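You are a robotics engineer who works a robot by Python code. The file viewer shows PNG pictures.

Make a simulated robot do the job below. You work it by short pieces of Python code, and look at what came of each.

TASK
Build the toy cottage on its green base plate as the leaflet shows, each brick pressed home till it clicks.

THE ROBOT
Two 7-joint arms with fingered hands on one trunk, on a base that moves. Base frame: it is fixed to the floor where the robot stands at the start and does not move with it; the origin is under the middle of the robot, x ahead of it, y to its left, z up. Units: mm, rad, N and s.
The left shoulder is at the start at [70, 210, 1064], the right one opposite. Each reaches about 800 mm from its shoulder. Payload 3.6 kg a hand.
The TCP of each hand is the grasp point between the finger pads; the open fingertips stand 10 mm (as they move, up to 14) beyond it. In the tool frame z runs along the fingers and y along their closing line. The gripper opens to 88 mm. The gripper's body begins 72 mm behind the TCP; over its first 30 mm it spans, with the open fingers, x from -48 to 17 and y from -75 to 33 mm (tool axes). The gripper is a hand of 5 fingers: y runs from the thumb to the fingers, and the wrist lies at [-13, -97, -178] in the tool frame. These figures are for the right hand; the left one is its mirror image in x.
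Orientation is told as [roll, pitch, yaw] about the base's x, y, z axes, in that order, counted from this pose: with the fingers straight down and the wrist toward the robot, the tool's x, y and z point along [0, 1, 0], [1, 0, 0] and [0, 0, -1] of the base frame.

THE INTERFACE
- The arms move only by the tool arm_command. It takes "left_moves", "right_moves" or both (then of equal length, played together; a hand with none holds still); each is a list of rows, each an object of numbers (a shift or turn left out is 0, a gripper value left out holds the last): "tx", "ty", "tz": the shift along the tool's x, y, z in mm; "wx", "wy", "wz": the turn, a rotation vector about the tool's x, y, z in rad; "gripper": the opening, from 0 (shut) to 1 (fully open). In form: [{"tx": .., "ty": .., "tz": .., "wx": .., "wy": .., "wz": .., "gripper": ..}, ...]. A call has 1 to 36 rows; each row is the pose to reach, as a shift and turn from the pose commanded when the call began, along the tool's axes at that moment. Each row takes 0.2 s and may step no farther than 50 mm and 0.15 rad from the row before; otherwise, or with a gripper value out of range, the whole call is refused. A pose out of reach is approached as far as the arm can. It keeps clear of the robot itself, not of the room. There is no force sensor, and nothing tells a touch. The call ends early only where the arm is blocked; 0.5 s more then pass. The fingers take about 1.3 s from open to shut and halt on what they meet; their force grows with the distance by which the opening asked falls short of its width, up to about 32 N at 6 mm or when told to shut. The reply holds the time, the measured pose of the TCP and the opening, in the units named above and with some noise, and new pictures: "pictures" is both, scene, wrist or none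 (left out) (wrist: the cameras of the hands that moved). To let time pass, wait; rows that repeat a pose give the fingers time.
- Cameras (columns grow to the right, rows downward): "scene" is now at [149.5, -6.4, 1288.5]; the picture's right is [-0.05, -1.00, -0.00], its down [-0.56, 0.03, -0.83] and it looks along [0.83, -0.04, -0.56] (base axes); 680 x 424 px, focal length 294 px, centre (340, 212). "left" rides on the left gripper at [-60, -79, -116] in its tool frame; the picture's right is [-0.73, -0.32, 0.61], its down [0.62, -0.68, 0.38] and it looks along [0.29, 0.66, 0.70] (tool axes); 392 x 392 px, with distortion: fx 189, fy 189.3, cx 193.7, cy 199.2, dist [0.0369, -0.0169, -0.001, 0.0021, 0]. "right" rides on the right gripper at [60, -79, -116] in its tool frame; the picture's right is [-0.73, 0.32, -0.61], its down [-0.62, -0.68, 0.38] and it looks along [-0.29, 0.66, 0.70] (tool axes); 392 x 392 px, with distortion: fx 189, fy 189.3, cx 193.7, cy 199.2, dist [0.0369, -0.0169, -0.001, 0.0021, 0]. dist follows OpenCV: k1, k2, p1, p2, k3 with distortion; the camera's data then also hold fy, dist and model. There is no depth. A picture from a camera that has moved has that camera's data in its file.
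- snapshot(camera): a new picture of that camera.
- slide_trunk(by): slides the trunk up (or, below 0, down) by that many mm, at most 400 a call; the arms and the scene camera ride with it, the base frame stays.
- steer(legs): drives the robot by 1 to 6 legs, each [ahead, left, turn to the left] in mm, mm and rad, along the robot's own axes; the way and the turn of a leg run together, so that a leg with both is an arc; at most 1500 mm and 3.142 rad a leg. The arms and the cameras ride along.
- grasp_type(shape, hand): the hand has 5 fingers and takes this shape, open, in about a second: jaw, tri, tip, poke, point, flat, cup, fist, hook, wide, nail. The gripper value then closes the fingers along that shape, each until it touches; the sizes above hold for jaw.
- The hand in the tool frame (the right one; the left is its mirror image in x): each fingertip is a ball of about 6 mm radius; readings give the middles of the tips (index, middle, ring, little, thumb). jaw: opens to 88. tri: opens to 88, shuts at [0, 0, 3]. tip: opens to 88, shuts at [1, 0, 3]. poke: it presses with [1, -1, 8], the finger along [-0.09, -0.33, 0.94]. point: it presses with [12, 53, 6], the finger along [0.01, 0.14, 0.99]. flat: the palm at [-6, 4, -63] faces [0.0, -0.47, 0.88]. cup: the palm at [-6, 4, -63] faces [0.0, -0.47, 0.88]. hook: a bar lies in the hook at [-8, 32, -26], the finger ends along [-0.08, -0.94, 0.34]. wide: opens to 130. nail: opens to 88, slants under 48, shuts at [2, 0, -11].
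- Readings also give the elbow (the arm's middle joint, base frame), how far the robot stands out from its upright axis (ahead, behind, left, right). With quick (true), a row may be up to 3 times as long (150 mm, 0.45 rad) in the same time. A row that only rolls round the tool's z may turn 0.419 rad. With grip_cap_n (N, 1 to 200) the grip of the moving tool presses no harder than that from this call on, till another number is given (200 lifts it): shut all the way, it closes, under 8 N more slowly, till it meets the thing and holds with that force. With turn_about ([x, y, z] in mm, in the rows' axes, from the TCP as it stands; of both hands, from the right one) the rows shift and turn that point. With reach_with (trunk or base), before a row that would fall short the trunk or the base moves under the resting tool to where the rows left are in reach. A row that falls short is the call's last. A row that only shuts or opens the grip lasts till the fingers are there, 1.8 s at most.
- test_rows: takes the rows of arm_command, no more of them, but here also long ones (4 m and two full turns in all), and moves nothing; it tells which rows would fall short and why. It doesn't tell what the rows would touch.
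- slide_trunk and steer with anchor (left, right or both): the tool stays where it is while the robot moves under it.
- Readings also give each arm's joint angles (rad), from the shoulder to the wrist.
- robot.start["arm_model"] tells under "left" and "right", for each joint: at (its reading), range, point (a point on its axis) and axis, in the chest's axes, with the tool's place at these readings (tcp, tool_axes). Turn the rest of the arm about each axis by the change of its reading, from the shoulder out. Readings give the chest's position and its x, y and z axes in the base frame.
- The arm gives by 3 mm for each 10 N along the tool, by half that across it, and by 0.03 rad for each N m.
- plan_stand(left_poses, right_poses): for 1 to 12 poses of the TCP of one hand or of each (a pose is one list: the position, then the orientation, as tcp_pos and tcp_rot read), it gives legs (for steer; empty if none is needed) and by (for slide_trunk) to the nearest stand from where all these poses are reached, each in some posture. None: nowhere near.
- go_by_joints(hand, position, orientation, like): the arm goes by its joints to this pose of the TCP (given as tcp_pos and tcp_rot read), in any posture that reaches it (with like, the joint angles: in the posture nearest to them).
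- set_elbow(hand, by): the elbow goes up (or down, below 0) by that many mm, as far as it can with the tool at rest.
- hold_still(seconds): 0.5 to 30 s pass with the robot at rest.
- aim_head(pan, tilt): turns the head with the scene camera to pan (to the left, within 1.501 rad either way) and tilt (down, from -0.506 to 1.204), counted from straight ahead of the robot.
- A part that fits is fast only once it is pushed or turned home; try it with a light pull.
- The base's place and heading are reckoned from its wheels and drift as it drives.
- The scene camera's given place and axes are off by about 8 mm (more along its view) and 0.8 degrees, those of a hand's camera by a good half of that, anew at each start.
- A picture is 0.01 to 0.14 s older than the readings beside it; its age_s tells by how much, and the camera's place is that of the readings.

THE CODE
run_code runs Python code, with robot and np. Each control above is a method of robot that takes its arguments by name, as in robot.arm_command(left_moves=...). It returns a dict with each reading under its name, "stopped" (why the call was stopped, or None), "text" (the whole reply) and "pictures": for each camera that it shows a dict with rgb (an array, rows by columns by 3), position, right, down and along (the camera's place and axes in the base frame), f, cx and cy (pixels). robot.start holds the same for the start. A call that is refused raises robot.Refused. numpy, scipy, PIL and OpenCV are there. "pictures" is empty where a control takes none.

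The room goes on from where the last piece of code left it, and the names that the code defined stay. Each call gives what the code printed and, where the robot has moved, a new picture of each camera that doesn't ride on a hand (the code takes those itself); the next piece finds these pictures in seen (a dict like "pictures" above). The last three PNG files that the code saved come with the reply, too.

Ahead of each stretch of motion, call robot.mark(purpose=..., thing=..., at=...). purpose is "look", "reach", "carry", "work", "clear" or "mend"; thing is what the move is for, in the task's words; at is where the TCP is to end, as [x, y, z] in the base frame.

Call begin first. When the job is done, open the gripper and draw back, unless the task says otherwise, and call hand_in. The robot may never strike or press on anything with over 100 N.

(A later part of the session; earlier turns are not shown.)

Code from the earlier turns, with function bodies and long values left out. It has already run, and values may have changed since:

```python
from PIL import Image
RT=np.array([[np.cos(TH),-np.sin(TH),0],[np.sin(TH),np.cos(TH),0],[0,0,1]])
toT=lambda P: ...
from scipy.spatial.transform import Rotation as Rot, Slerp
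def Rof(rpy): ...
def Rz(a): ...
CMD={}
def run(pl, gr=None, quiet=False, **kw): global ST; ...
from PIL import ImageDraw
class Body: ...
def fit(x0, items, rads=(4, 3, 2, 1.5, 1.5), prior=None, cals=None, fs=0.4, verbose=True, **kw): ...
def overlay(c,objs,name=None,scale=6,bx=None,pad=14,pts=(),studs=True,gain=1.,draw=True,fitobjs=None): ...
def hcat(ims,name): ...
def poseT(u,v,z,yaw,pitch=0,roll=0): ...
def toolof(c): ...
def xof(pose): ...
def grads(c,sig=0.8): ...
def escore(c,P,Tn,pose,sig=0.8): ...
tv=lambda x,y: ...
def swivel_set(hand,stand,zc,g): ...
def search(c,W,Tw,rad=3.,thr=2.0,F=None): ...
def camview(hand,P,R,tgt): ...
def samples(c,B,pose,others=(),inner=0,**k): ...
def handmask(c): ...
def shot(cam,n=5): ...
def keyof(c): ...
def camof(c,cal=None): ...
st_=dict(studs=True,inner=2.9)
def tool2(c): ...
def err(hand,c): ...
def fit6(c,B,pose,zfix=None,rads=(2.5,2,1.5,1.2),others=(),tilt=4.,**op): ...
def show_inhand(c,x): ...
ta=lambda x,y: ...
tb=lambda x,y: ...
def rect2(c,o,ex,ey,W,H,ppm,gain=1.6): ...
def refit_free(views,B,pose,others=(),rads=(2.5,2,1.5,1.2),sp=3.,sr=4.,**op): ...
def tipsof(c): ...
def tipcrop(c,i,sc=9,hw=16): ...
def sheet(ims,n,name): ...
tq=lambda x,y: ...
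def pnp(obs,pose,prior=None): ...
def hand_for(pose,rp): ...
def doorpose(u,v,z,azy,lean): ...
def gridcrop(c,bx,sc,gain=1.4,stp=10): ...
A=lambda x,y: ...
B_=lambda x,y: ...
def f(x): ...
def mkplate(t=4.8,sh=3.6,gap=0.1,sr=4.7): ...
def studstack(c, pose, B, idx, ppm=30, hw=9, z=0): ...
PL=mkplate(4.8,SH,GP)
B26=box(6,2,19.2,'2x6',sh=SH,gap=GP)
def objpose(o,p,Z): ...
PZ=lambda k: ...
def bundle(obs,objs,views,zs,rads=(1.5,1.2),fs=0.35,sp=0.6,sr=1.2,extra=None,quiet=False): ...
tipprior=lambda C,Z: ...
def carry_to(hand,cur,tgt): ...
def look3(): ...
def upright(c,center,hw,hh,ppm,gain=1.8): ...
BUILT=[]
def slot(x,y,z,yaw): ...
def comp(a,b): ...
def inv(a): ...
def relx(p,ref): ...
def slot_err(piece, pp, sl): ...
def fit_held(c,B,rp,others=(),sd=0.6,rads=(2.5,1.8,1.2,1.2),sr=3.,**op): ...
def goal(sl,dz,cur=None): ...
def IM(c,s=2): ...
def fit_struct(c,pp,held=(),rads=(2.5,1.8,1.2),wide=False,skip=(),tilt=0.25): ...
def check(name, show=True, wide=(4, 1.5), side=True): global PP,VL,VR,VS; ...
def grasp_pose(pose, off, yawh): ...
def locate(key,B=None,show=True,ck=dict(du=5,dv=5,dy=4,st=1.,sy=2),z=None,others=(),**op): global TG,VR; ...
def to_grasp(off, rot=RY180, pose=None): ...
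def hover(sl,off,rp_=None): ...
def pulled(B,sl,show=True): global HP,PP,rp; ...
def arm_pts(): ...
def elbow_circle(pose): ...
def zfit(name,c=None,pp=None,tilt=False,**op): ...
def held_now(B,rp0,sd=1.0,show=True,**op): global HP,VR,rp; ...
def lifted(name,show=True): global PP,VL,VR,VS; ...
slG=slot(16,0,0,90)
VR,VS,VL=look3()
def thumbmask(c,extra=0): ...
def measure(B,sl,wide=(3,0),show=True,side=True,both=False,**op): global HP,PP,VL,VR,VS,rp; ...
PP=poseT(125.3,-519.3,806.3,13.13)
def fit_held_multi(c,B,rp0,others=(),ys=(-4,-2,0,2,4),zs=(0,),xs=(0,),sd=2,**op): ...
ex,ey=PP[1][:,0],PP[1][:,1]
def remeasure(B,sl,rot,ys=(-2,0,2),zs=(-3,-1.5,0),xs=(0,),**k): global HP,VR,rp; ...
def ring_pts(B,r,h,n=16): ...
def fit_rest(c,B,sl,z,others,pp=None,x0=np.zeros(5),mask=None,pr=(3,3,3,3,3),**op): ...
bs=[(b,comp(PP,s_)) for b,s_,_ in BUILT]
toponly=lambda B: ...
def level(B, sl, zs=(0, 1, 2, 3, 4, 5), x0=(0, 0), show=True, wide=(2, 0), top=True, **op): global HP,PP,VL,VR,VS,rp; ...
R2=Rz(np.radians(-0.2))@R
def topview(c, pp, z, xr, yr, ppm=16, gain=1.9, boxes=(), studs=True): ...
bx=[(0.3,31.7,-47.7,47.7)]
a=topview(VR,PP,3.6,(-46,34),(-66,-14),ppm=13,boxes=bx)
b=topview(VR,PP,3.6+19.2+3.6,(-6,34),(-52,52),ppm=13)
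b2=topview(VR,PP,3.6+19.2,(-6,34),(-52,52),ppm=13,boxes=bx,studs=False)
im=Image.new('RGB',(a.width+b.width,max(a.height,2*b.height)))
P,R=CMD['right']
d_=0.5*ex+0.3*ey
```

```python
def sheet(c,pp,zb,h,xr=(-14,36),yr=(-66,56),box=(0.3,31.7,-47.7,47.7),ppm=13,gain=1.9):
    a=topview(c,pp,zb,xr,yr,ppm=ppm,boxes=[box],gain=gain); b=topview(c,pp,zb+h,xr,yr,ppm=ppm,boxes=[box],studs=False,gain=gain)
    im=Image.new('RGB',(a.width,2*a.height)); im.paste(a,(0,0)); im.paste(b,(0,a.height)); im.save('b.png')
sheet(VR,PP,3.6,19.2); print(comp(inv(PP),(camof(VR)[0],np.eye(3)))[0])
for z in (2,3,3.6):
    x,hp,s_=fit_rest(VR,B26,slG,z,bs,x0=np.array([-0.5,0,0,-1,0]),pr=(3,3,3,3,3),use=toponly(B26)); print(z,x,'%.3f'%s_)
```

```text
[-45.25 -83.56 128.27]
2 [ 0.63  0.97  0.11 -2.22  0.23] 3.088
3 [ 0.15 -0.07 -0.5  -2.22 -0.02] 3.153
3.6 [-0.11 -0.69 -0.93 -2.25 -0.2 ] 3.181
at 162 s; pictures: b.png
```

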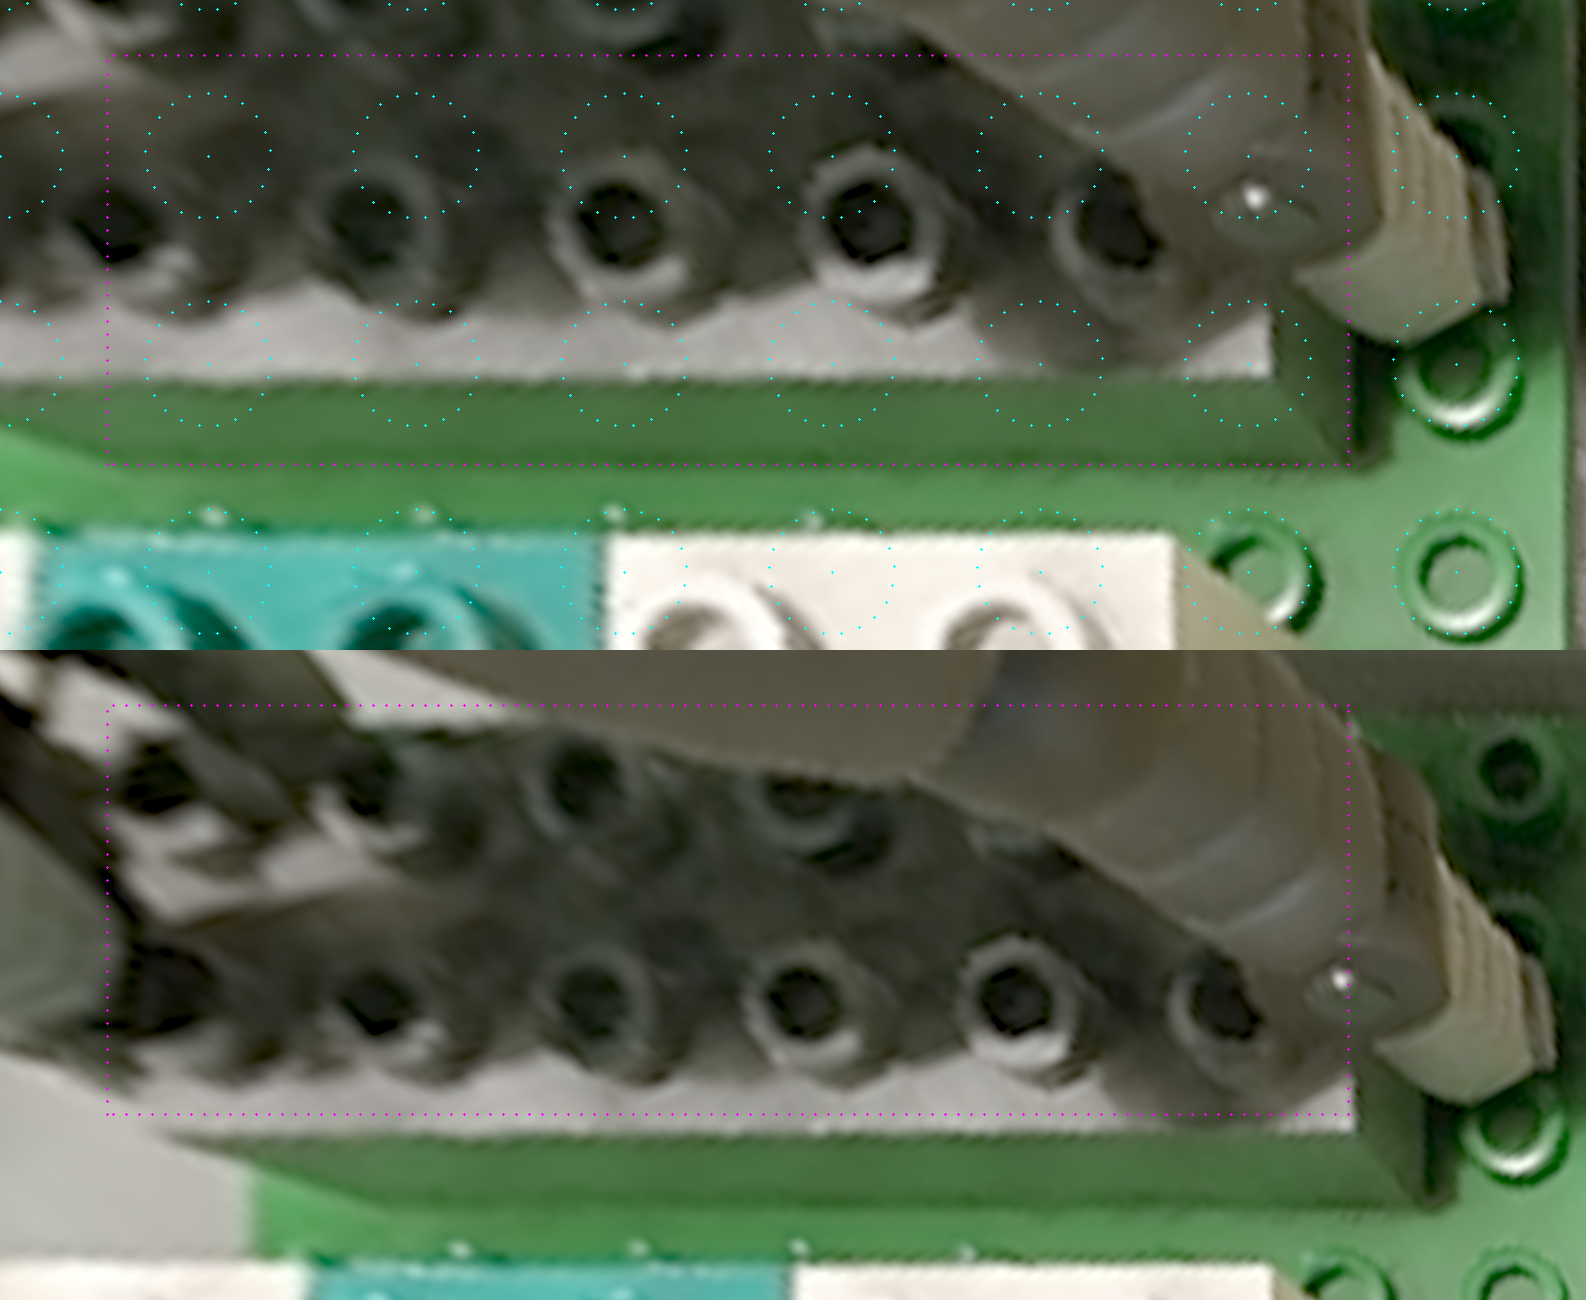

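```python
P,R=CMD['right']
def over(x,y,z,yawrel=90,pp=None):
    pp=pp or PP; yw=xof(pp)[3]; t=comp(pp,(np.array([x,y,z],float),np.eye(3)))[0]; return t,RT@Rof(np.radians([0,0,yw+yawrel]))
PP=poseT(126.8,-519,806.3,13.02)
gh=over(16.0,-1.0,43.5); print(toT(gh[0]),toT(P))
robot.mark(purpose='work',thing='grey 2x6 brick',at=[float(a) for a in over(16,0,32)[0]])
ps=[(P+[0,0,7],R),(P+[0,0,8],R),(P+[0,0,20],R),(gh[0]+[0,0,1],gh[1]),gh,gh,gh]
run({'right':ps},{'right':[0.72,0.82,0.82,0.80,0.5,0.2,0.0]},grip_cap_n=200)
level(B26,slG,zs=(0,1,2,3,4,5)); print(np.array(VR['tips']))
for z in (2,3,3.6):
    x,hp,s_=fit_rest(VR,B26,slG,z,bs,x0=np.array([0,0,0,-1,0]),pr=(3,3,3,3,3),use=toponly(B26)); print(z,x,'%.3f'%s_)
sheet(VR,PP,3.6,19.2)
```

```text
[ 142.61 -516.37  849.8 ] [ 141.15 -519.11  814.72]
right T [ 141.44 -515.26  846.8 ] rpy [  0.17   0.06 103.06] meas-cmd [-1.17  1.1  -3.  ] [-0.09  0.15  0.04] open 0.0 elbowT [  92. -848. 1173.] q [ 1.5   0.68 -2.08  1.85  1.87 -0.52 -0.82] stopped None
z 0 xy [0.34 1.2 ] yaw 0.14 score 3.423
z 1 xy [0.03 0.91] yaw 0.26 score 3.591
z 2 xy [-0.3   0.51] yaw 0.35 score 3.673
z 3 xy [-0.68  0.09] yaw 0.30 score 3.706
z 4 xy [-1.04 -0.29] yaw 0.19 score 3.662
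z 5 xy [-1.4  -0.61] yaw 0.08 score 3.523
plate [ 128.   -519.07  806.91   13.08   -0.1     0.13] arm [-1.04  1.48 -2.22] in hand [-0.95 -1.19 38.41] [[5.1, 0.0, 1.4], [-9.7, -0.6, 2.0], [-0.5, 4.4, -1.0]]
[[  5.1   0.    1.4]
 [ -9.7  -0.6   2. ]
 [-22.9   2.5   1.1]
 [-35.5   3.3 -10.7]
 [ -0.5   4.4  -1. ]]
2 [ 0.75  0.77  0.46 -2.52  0.32] 3.690
3 [ 0.29  0.04 -0.2  -2.36  0.04] 3.717
3.6 [-0.07 -0.43 -0.69 -2.07 -0.14] 3.722
at 167 s; pictures: scene, a.png, b.png
```

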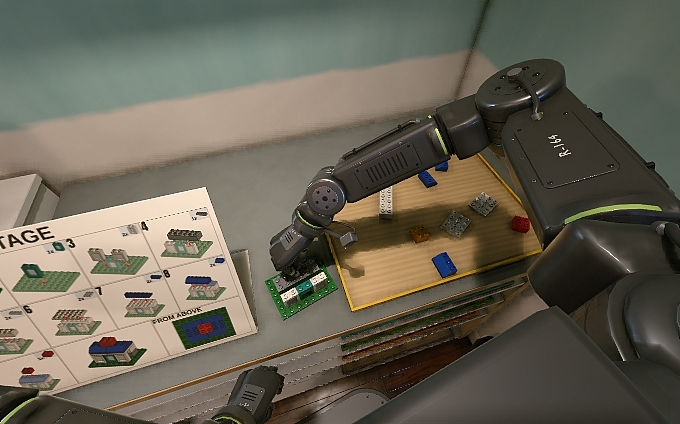

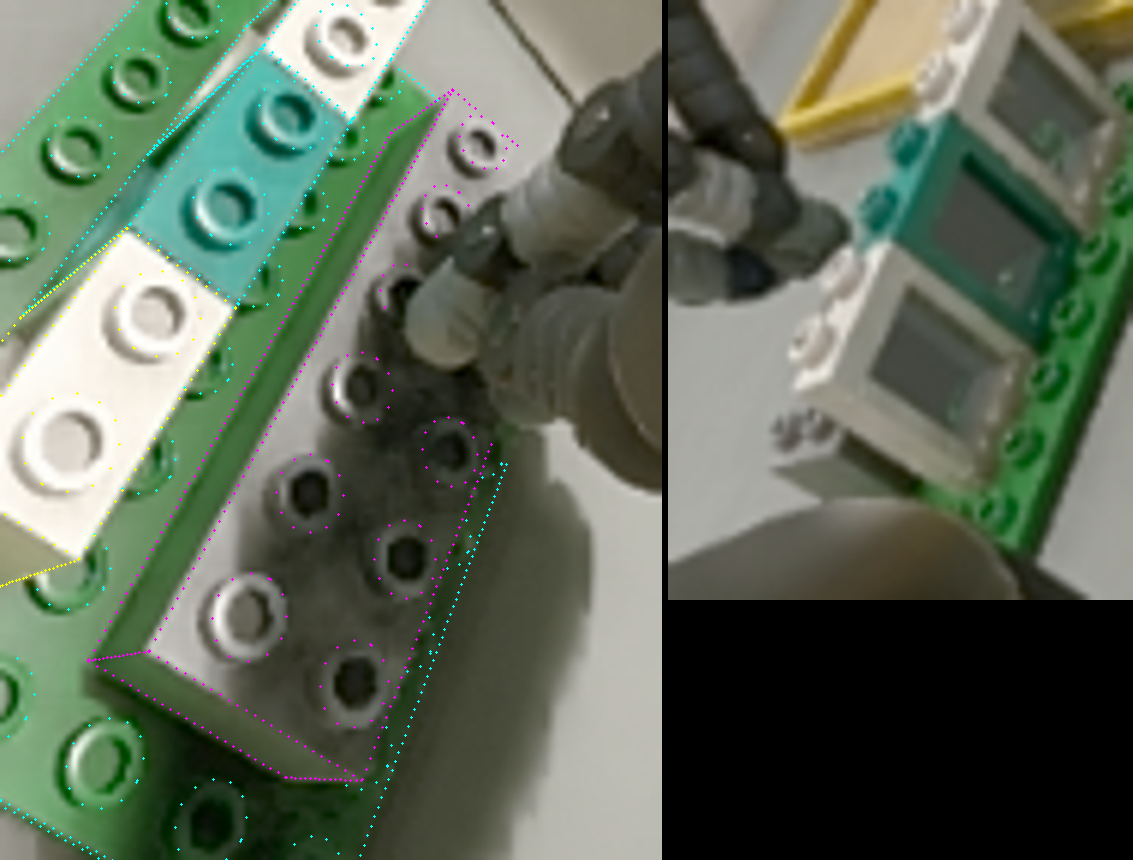

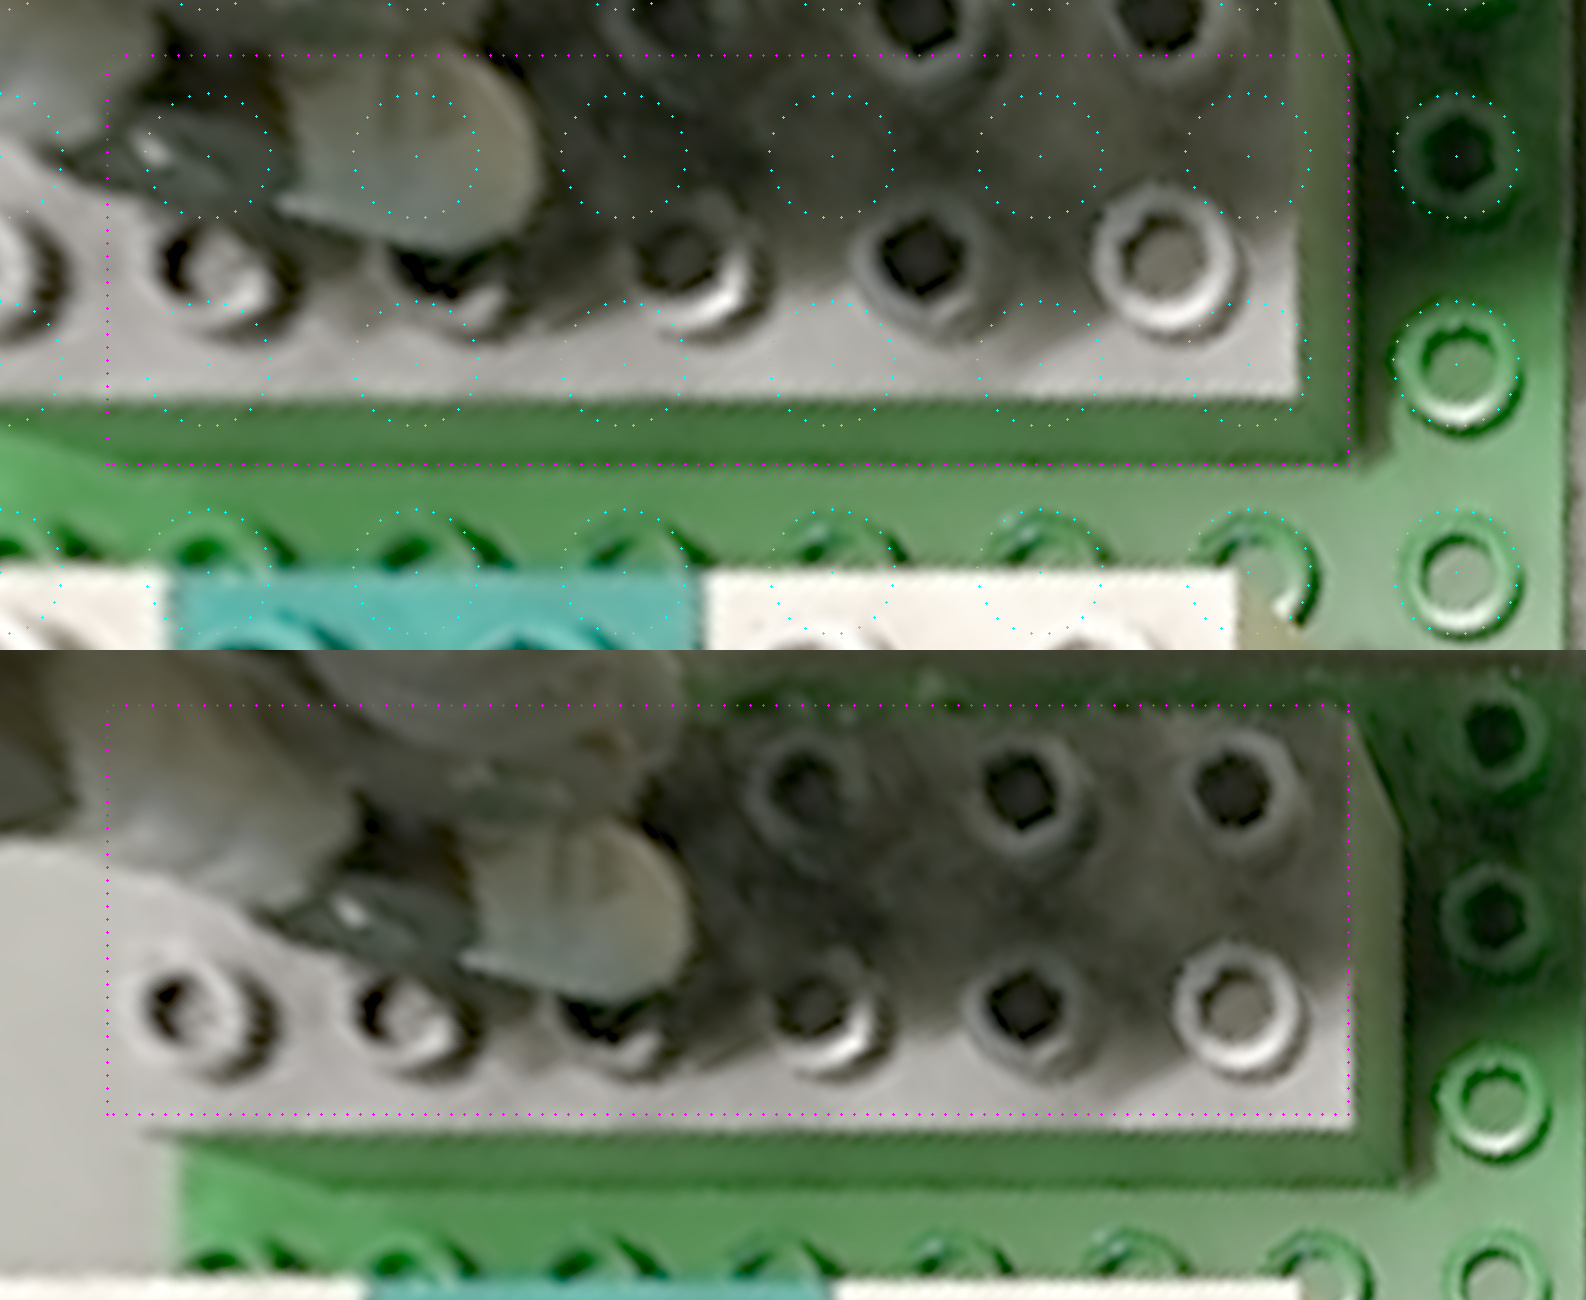

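```python
P,R=CMD['right']; ex,ey=PP[1][:,0],PP[1][:,1]; d_=1.5*ex-1.0*ey
run({'right':[(P+d_+[0,0,z],R) for z in (-6,-11,-15,-19,-22)]}); level(B26,slG,zs=(-1,0,1,2,3,4)); print(np.array(VR['tips']))
```

```text
right T [ 144.26 -514.64  835.5 ] rpy [ -0.17  -0.11 103.12] meas-cmd [-0.04  2.36  7.7 ] [ 0.15 -0.14  0.1 ] open 0.0 elbowT [  95. -845. 1162.] q [ 1.45  0.68 -2.06  1.8   1.89 -0.52 -0.87] stopped None
z -1 xy [1.6  1.53] yaw 0.49 score 3.986
z 0 xy [1.22 1.14] yaw 0.36 score 4.134
z 1 xy [0.84 0.68] yaw 0.25 score 4.148
z 2 xy [0.47 0.24] yaw 0.21 score 4.029
z 3 xy [ 0.09 -0.12] yaw 0.22 score 3.842
z 4 xy [-0.26 -0.45] yaw 0.23 score 3.613
plate [ 126.82 -519.88  806.45   13.11   -0.01    0.08] arm [0.01 2.15 8.06] in hand [ 1.38 -0.15 28.75] [[5.3, -0.8, 2.0], [-9.1, -0.9, 1.5], [-1.3, 6.0, -2.7]]
[[  5.3  -0.8   2. ]
 [ -9.1  -0.9   1.5]
 [-23.1  -2.5  -0.2]
 [-34.6   0.9  -9.6]
 [ -1.3   6.   -2.7]]
at 168 s; pictures: scene, a.png
```

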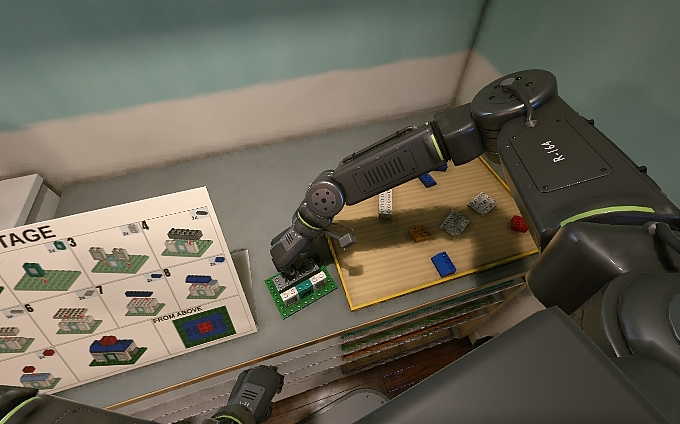

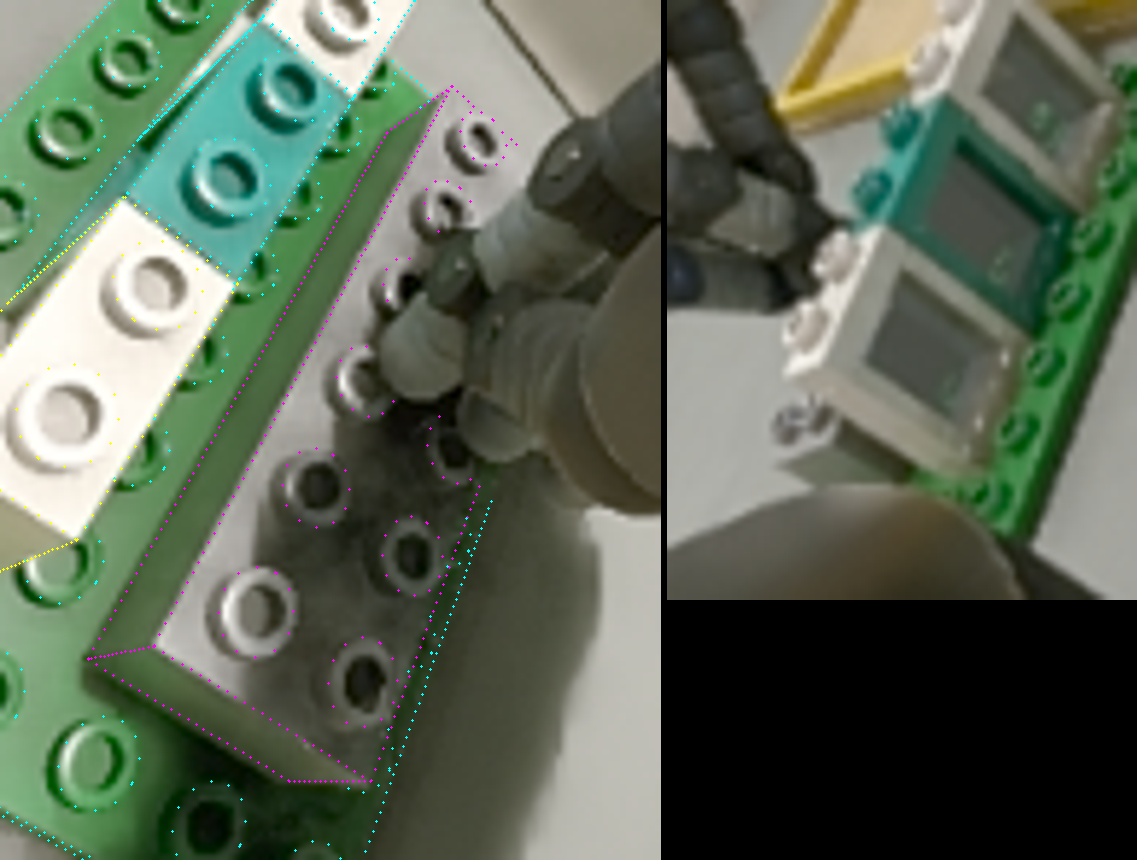

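```python
def seat(B,sl,c=None,pp=None,top=True,**op):
    c=c or VR; pp=pp or PP; oth=[(b,comp(pp,s_)) for b,s_,n_ in BUILT if s_ is not sl]
    mk=lambda x:comp(pp,(sl[0]+[0,0,x[0]],Rot.from_rotvec([x[1],x[2],0],degrees=True).as_matrix()@sl[1]))
    o=dict(st_,mask=c['mask']); 
    if top: o['use']=toponly(B)
    o.update(op); res=[]
    for z0,t0 in ((0,0),(1.5,0),(3,0),(1.5,2),(1.5,-2)):
        x=fit(np.array([z0,0,t0]),lambda x:[(c,B,mk(x),oth,o)],rads=(2.,1.5,1.2),prior=lambda x:0.35*x/np.array([5,3,3]),verbose=False)
        P_,T_=samples(c,B,mk(x),oth,**o); res.append((escore(c,P_,T_,mk(x)),x,fit.sd))
    s_,x,sd=max(res,key=lambda r:r[0])
    cs=[(np.array(v)@sl[1].T) for v in B.V if v[2]<0.01]
    print('SEAT dz %.2f tilt x %.2f y %.2f'%tuple(x),'sd',sd,'corners',[(int(np.sign(v[0])),int(np.sign(v[1])),round(float(x[0]+np.radians(x[1])*v[1]-np.radians(x[2])*v[0]),1)) for v in cs]); return x
seat(B26,slG); seat(B26,slG,top=False); sheet(VR,PP,0,19.2)
```

```text
SEAT dz 1.33 tilt x -0.99 y 1.69 sd [0.08 0.07 0.1 ] corners [(1, -1, 1.7), (-1, -1, 2.6), (1, 1, 0.0), (-1, 1, 1.0)]
SEAT dz 1.19 tilt x -1.06 y 1.75 sd [0.08 0.07 0.1 ] corners [(1, -1, 1.6), (-1, -1, 2.6), (1, 1, -0.2), (-1, 1, 0.8)]
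at 168 s; pictures: b.png
```

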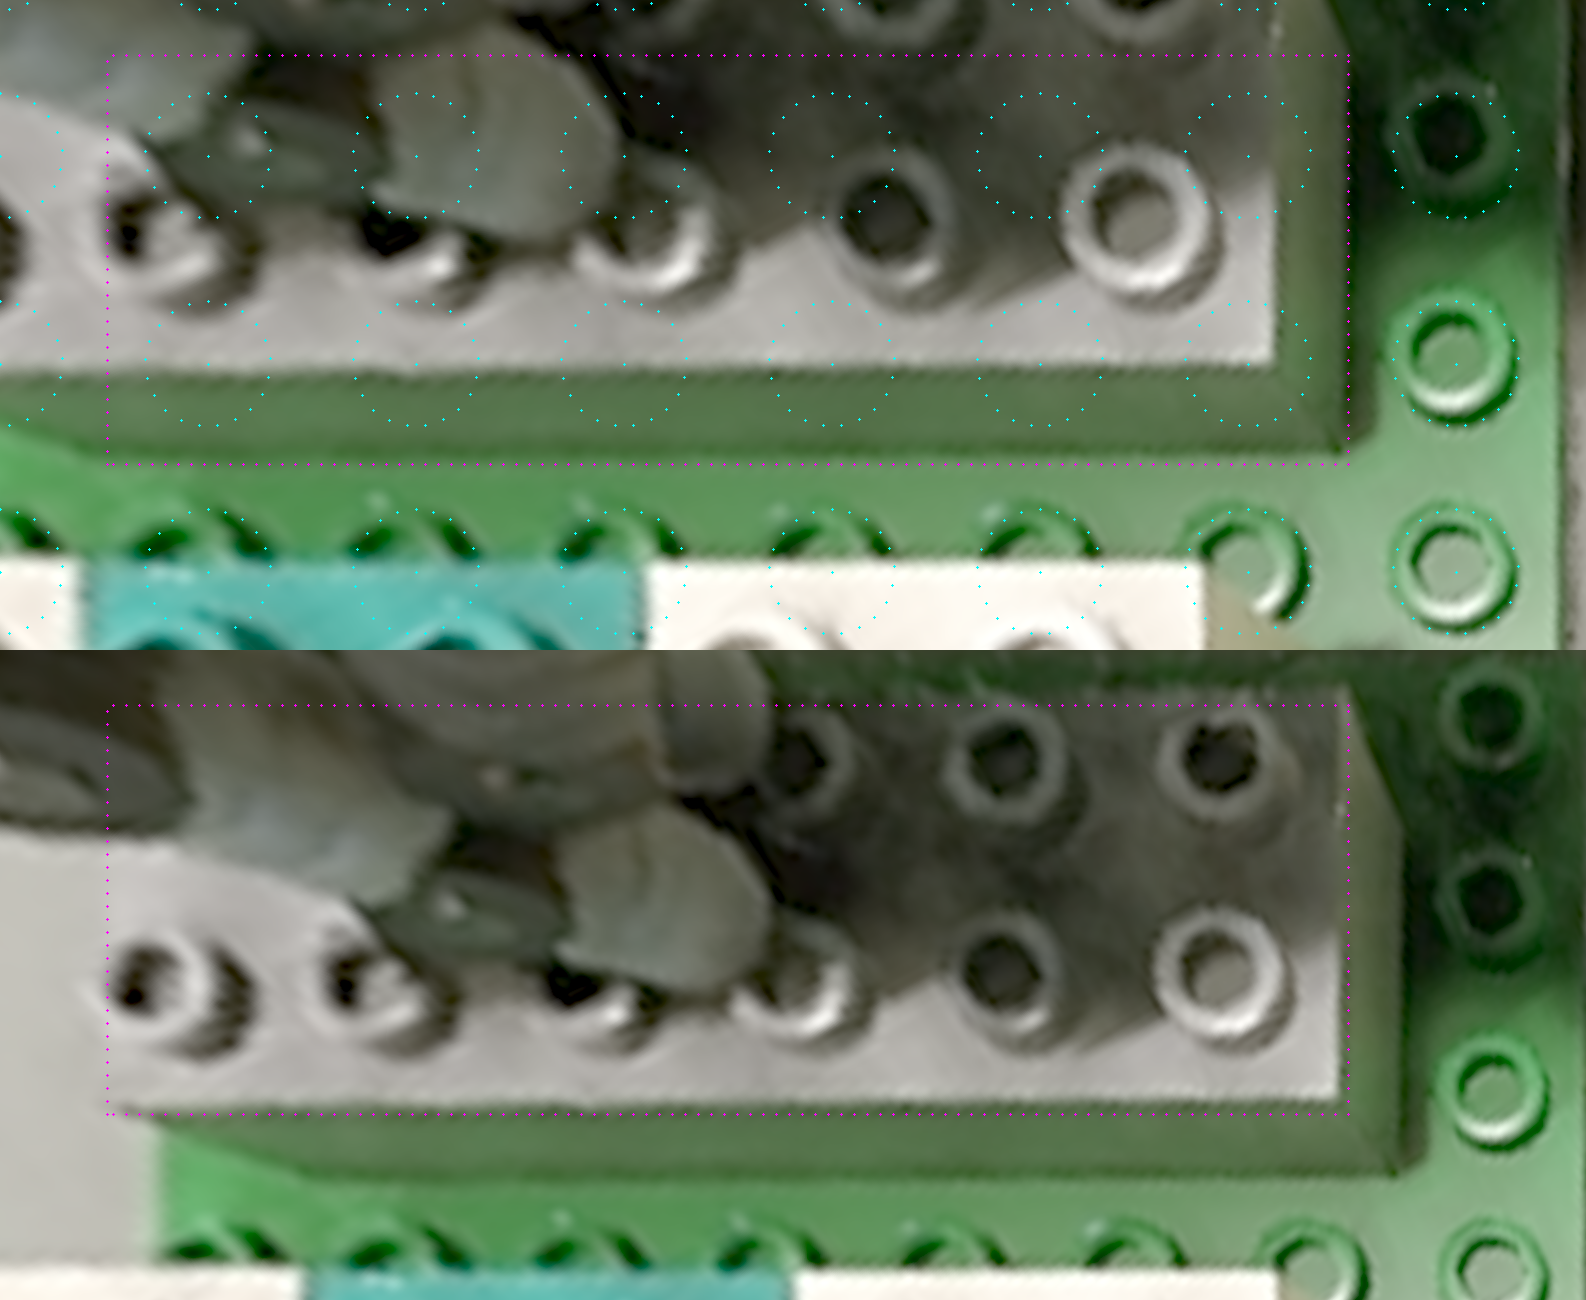

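```python
P,R=CMD['right']; d_=-1.2*ex-1.2*ey
run({'right':[(P+d_*k+[0,0,z],R) for k,z in ((0.5,-3),(1,-6))]})
def look_seat(B,sl,show=True,h=19.2,box=(0.3,31.7,-47.7,47.7),**k):
    global VR,VS,VL,PP
    VR,VS,VL=look3(); VR['mask']=VR['m2']=VR['mask']|VR['m2']
    bb=BUILT[:]; BUILT[:]=[b for b in bb if b[1] is not sl]; PP=fit_struct(VR,PP,[(B,comp(PP,(sl[0]+[0,0,1],sl[1])))],wide=(2,0)); BUILT[:]=bb
    print('plate',xof(PP),'arm',err('right',VR)); x=seat(B,sl,**k)
    if show:
        objs=[(B,comp(PP,sl)),(PL,PP)]+[(b,comp(PP,s_)) for b,s_,_ in BUILT if s_ is not sl]
        hcat([overlay(VR,objs,None,860,gain=1.7,pad=14,fitobjs=objs[:1]),overlay(VL,objs,None,600,gain=1.6,pad=14,fitobjs=objs[:1],draw=False)],'a.png')
    return x
look_seat(B26,slG); print(np.array(VR['tips']))
```

```text
right T [ 145.33 -515.4   834.1 ] rpy [ -0.4   -0.34 103.01] meas-cmd [ 1.93  3.04 12.3 ] [ 0.43 -0.31 -0.01] open 0.0 elbowT [  93. -847. 1161.] q [ 1.45  0.68 -2.05  1.79  1.89 -0.52 -0.88] stopped None
plate [ 126.82 -519.03  805.73   13.09    0.04    0.03] arm [ 1.81  3.32 12.53]
SEAT dz 0.55 tilt x 0.05 y 1.25 sd [0.09 0.07 0.1 ] corners [(1, -1, 0.2), (-1, -1, 0.9), (1, 1, 0.3), (-1, 1, 0.9)]
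[[  6.6  -0.3   3. ]
 [ -9.1  -0.9   1.5]
 [-23.1  -2.5  -0.2]
 [-34.6   0.9  -9.6]
 [  0.1   6.9  -2.7]]
at 169 s; pictures: scene, a.png
```

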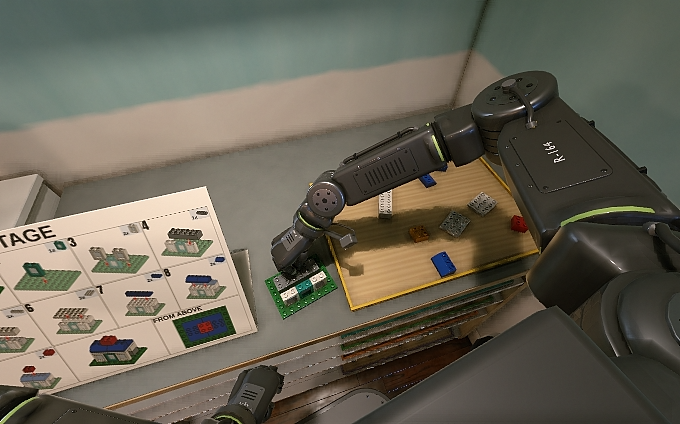

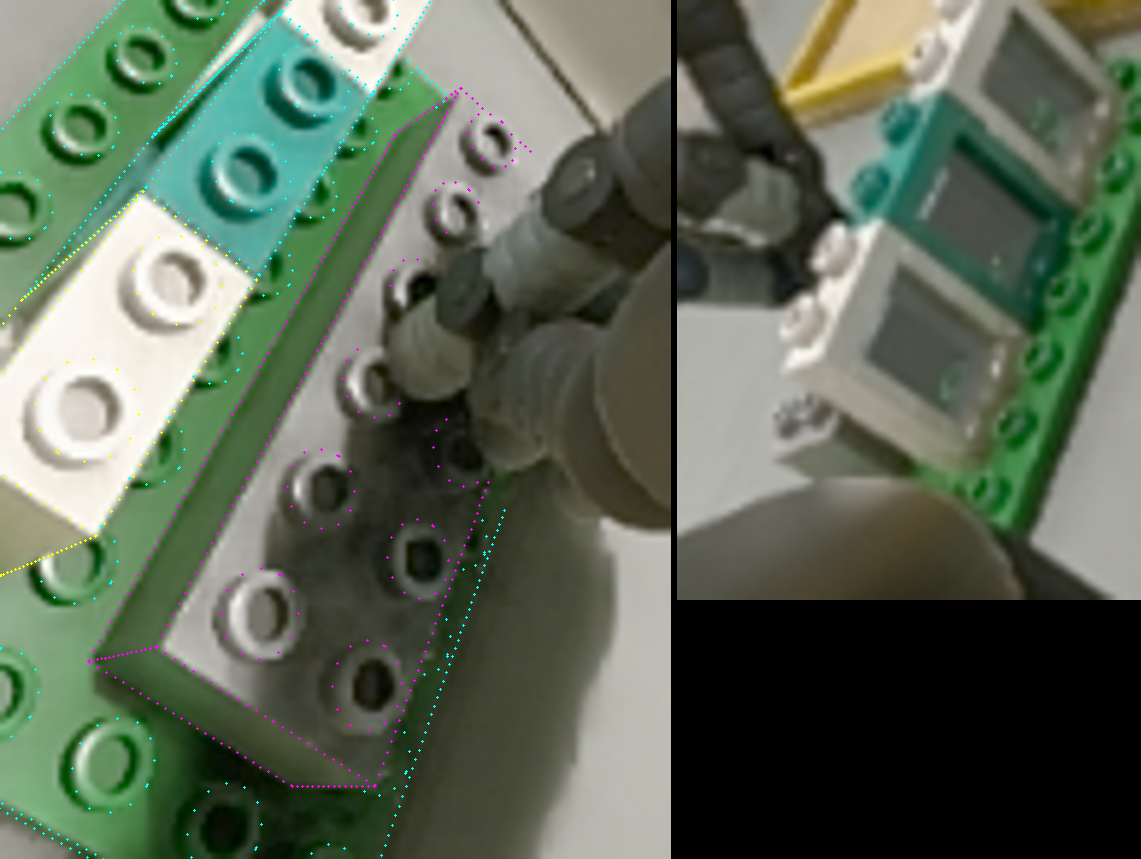

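```python
P,R=CMD['right']; d_=-5.0*ex-0.5*ey
run({'right':[(P+[0,0,9],R),(P+0.3*d_+[0,0,19],R),(P+d_+[0,0,18],R),(P+d_+[0,0,10],R),(P+d_+[0,0,4],R),(P+d_+[0,0,-0.5],R)]})
look_seat(B26,slG); print(np.array(VR['tips'])); print(comp(inv(PP),toolof(VR))[0])
```

```text
right T [ 139.53 -518.98  834.9 ] rpy [ -0.74  -0.46 103.12] meas-cmd [ 0.88  1.08 13.61] [ 0.61 -0.62  0.1 ] open 0.0 elbowT [  94. -848. 1165.] q [ 1.47  0.69 -2.08  1.82  1.87 -0.5  -0.86] stopped None
plate [ 123.32 -519.41  805.37   13.99   -0.02   -0.  ] arm [ 0.57  1.43 14.32]
SEAT dz -1.45 tilt x 1.14 y 0.10 sd [0.12 0.1  0.15] corners [(1, -1, -2.4), (-1, -1, -2.4), (1, 1, -0.5), (-1, 1, -0.5)]
[[  4.7   0.2   3. ]
 [ -8.9  -0.6   0.7]
 [-23.1  -2.5  -0.2]
 [-34.6   0.9  -9.6]
 [ -0.7   3.9  -0.5]]
[15.4  -2.68 30.94]
at 171 s; pictures: scene, a.png
```

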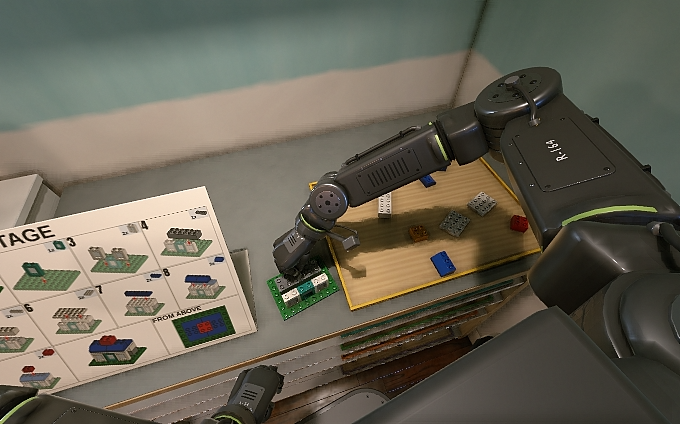

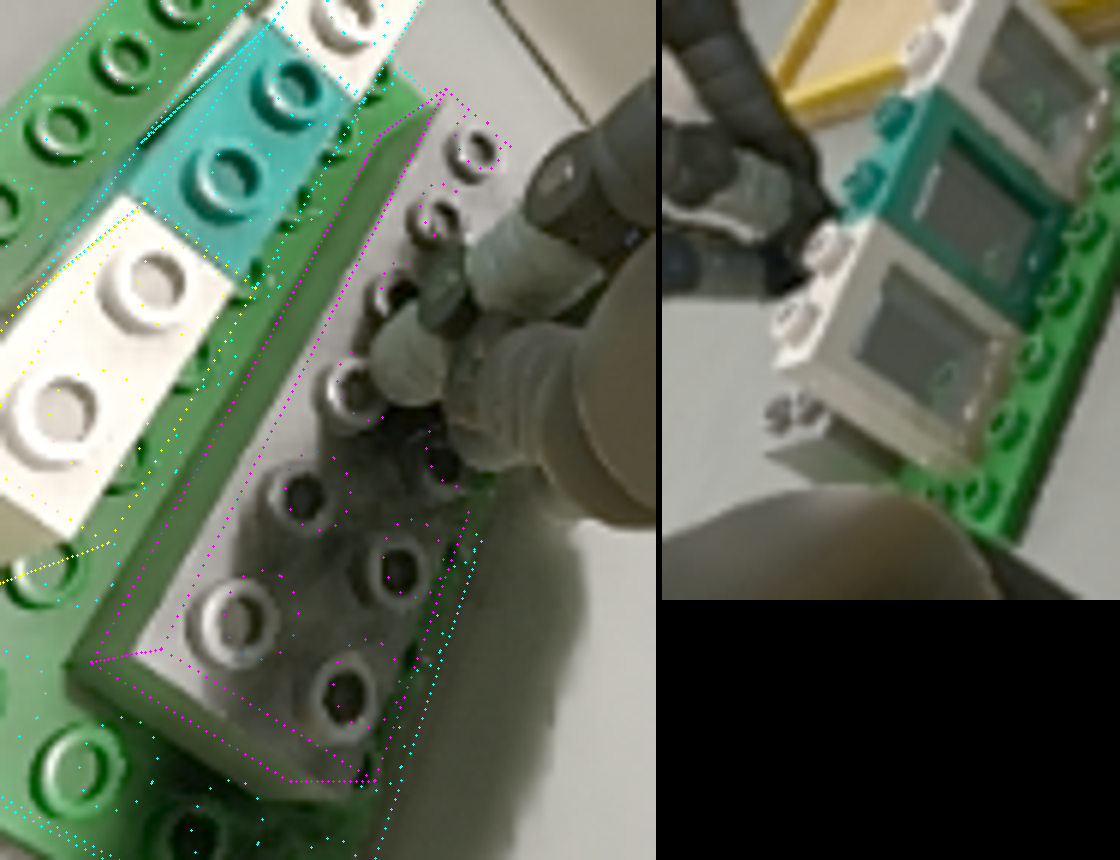

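```python
def refind(c,pp,held=(),w=8,wy=6):
    sm=[]; bs=[(B,comp(pp,sl)) for B,sl,n_ in BUILT]+list(held); op=dict(st_) if c.get('hand')=='right' else {}
    it=[(PL,pp,bs)]+[(B,q,[b for j,b in enumerate(bs) if j!=i]) for i,(B,q) in enumerate(bs[:len(BUILT)])]
    P=[];Tn=[]
    for B,q,oth in it:
        p_,t_=samples(c,B,q,oth,step=3,**op); l=comp(inv(pp),q); P.append(p_@l[1].T+l[0]); Tn.append(t_@l[1].T)
    P=np.concatenate(P); Tn=np.concatenate(Tn); best=(-1,None)
    for yw in np.arange(-wy,wy+.1,1.):
        R=Rz(np.radians(yw))@pp[1]
        for a_ in np.arange(-w,w+.1,1.):
            for b_ in np.arange(-w,w+.1,1.):
                p=(pp[0]+[a_,b_,0],R); sc=escore(c,P,Tn,p)
                if sc>best[0]: best=(sc,p)
    return fit_struct(c,best[1],held)
PP=refind(VR,poseT(124,-519.4,806,13),[(B26,comp(PP,slG))]); print(xof(PP)); look_seat(B26,slG); print(comp(inv(PP),toolof(VR))[0])
```

```text
[ 122.14 -522.26  806.99   11.82   -0.12    0.03]
plate [ 122.15 -522.26  807.01   11.82   -0.14    0.03] arm [ 0.57  1.43 14.32]
SEAT dz 0.34 tilt x -0.02 y 0.99 sd [0.1  0.08 0.11] corners [(1, -1, 0.1), (-1, -1, 0.6), (1, 1, 0.0), (-1, 1, 0.6)]
[17.28  0.47 29.26]
at 171 s; pictures: a.png
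```

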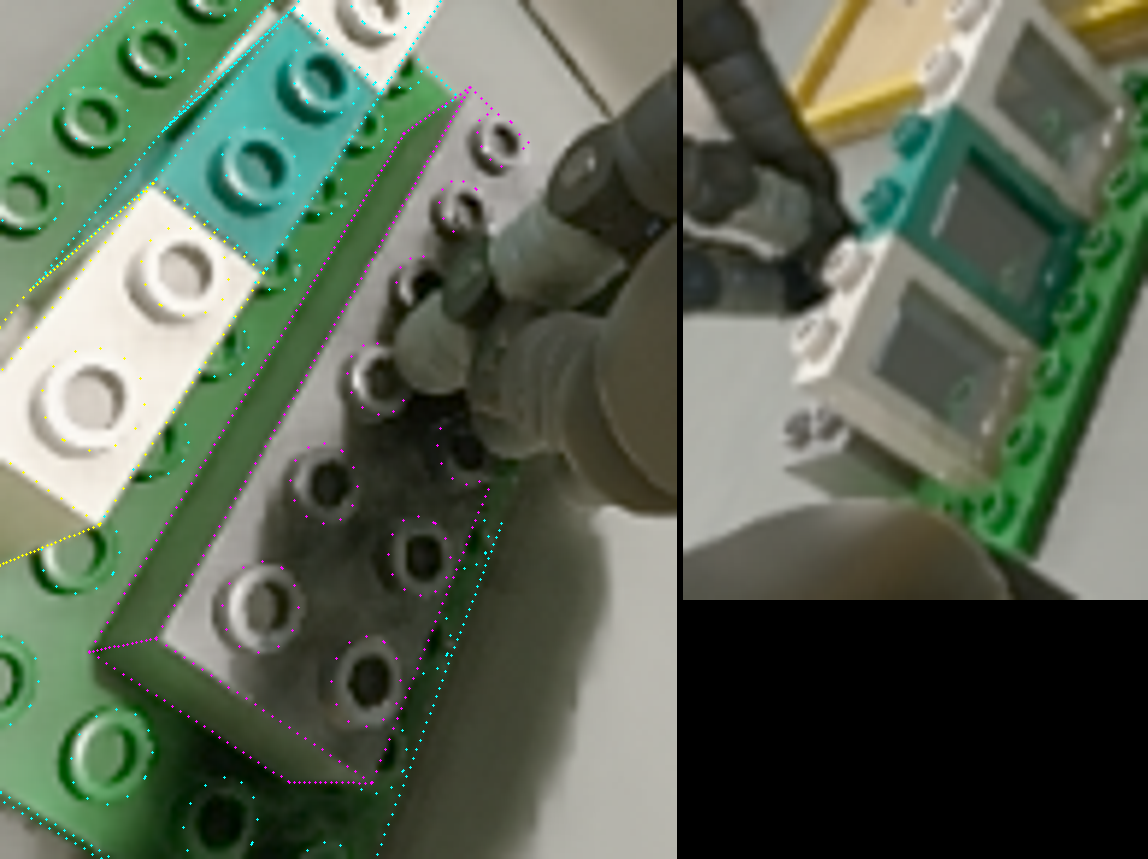

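```python
P,R=CMD['right']; ex,ey=PP[1][:,0],PP[1][:,1]; d_=-4.5*ex; R2=Rz(np.radians(-1.2))@R
run({'right':[(P+[0,0,12],R),(P+[0,0,25],R),(P+d_+[0,0,26],R2)]})
PP=refind(shot('right'),PP,[(B26,comp(PP,slG))],w=4,wy=2); look_seat(B26,slG); seat(B26,slG,top=False); print(np.array(VR['tips'])); tl=comp(inv(PP),toolof(VR)); print(tl[0],tl[0]+VR['tips']@tl[1].T)
```

```text
right T [ 134.76 -521.05  846.3 ] rpy [  0.    -0.06 102.09] meas-cmd [ 0.52 -0.07 -0.97] [0.06 0.01 0.27] open 0.0 elbowT [  93. -851. 1181.] q [ 1.52  0.7  -2.12  1.89  1.85 -0.48 -0.78] stopped None
plate [ 121.83 -522.54  806.3    11.9    -0.05    0.12] arm [ 0.17 -0.13 -0.68]
SEAT dz 0.42 tilt x 0.04 y 1.20 sd [0.1  0.09 0.12] corners [(1, -1, 0.1), (-1, -1, 0.7), (1, 1, 0.1), (-1, 1, 0.8)]
SEAT dz 0.17 tilt x -0.12 y 1.32 sd [0.1  0.08 0.12] corners [(1, -1, -0.1), (-1, -1, 0.6), (1, 1, -0.3), (-1, 1, 0.4)]
[[  4.7   0.2   3. ]
 [ -9.7  -1.3   2.2]
 [-23.2   2.1  -0.2]
 [-36.2   4.1 -10.5]
 [ -0.9   5.   -1. ]]
[12.29 -1.11 40.58] [[ 7.58 -0.93 37.59]
 [21.99 -2.38 38.36]
 [35.48  1.08 40.71]
 [48.5   3.14 50.98]
 [13.17  3.89 41.57]]
at 172 s; pictures: scene, a.png
```

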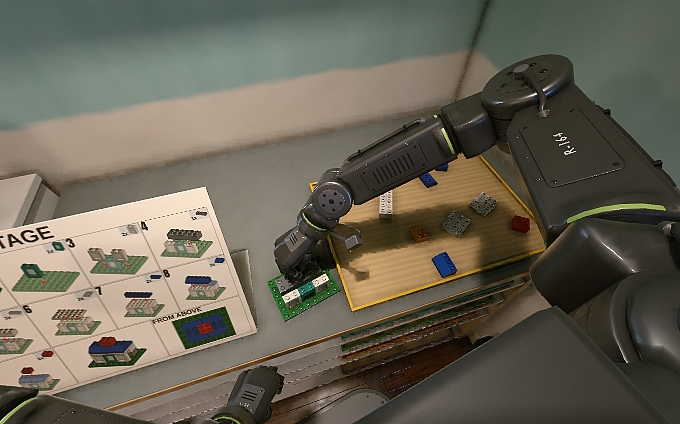

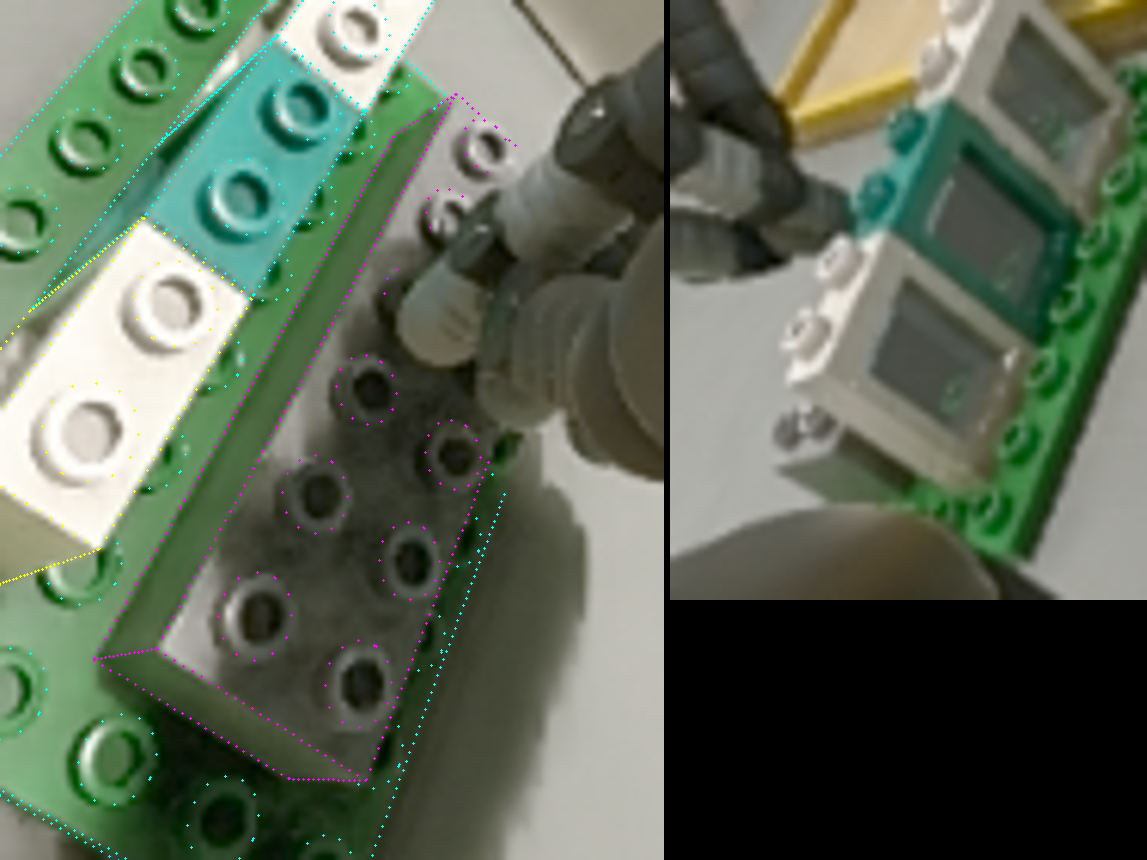

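```python
P,R=CMD['right']; d_=-0.5*ex+0.5*ey
run({'right':[(P+d_+[0,0,z],R) for z in (-7,-13,-18,-22,-25)]})
PP=refind(shot('right'),PP,[(B26,comp(PP,slG))],w=3,wy=2); look_seat(B26,slG); seat(B26,slG,top=False); tl=comp(inv(PP),toolof(VR)); print(tl[0]+VR['tips']@tl[1].T)
```

```text
right T [ 134.08 -518.59  835.7 ] rpy [ -0.8   -0.46 102.03] meas-cmd [ 0.43  2.01 13.43] [ 0.61 -0.69  0.21] open 0.0 elbowT [  93. -849. 1167.] q [ 1.48  0.69 -2.1   1.85  1.84 -0.47 -0.81] stopped None
plate [ 122.39 -523.13  805.05   11.81   -0.08   -0.08] arm [ 1.06  2.19 12.46]
SEAT dz 0.53 tilt x -0.01 y 0.93 sd [0.12 0.09 0.13] corners [(1, -1, 0.3), (-1, -1, 0.8), (1, 1, 0.3), (-1, 1, 0.8)]
SEAT dz 0.19 tilt x -0.20 y 1.14 sd [0.11 0.08 0.13] corners [(1, -1, 0.0), (-1, -1, 0.7), (1, 1, -0.3), (-1, 1, 0.3)]
[[ 8.74 -0.51 27.42]
 [23.14  0.86 27.72]
 [36.43  0.82 27.99]
 [48.68  2.08 39.07]
 [14.67  7.5  30.47]]
at 174 s; pictures: scene, a.png
```

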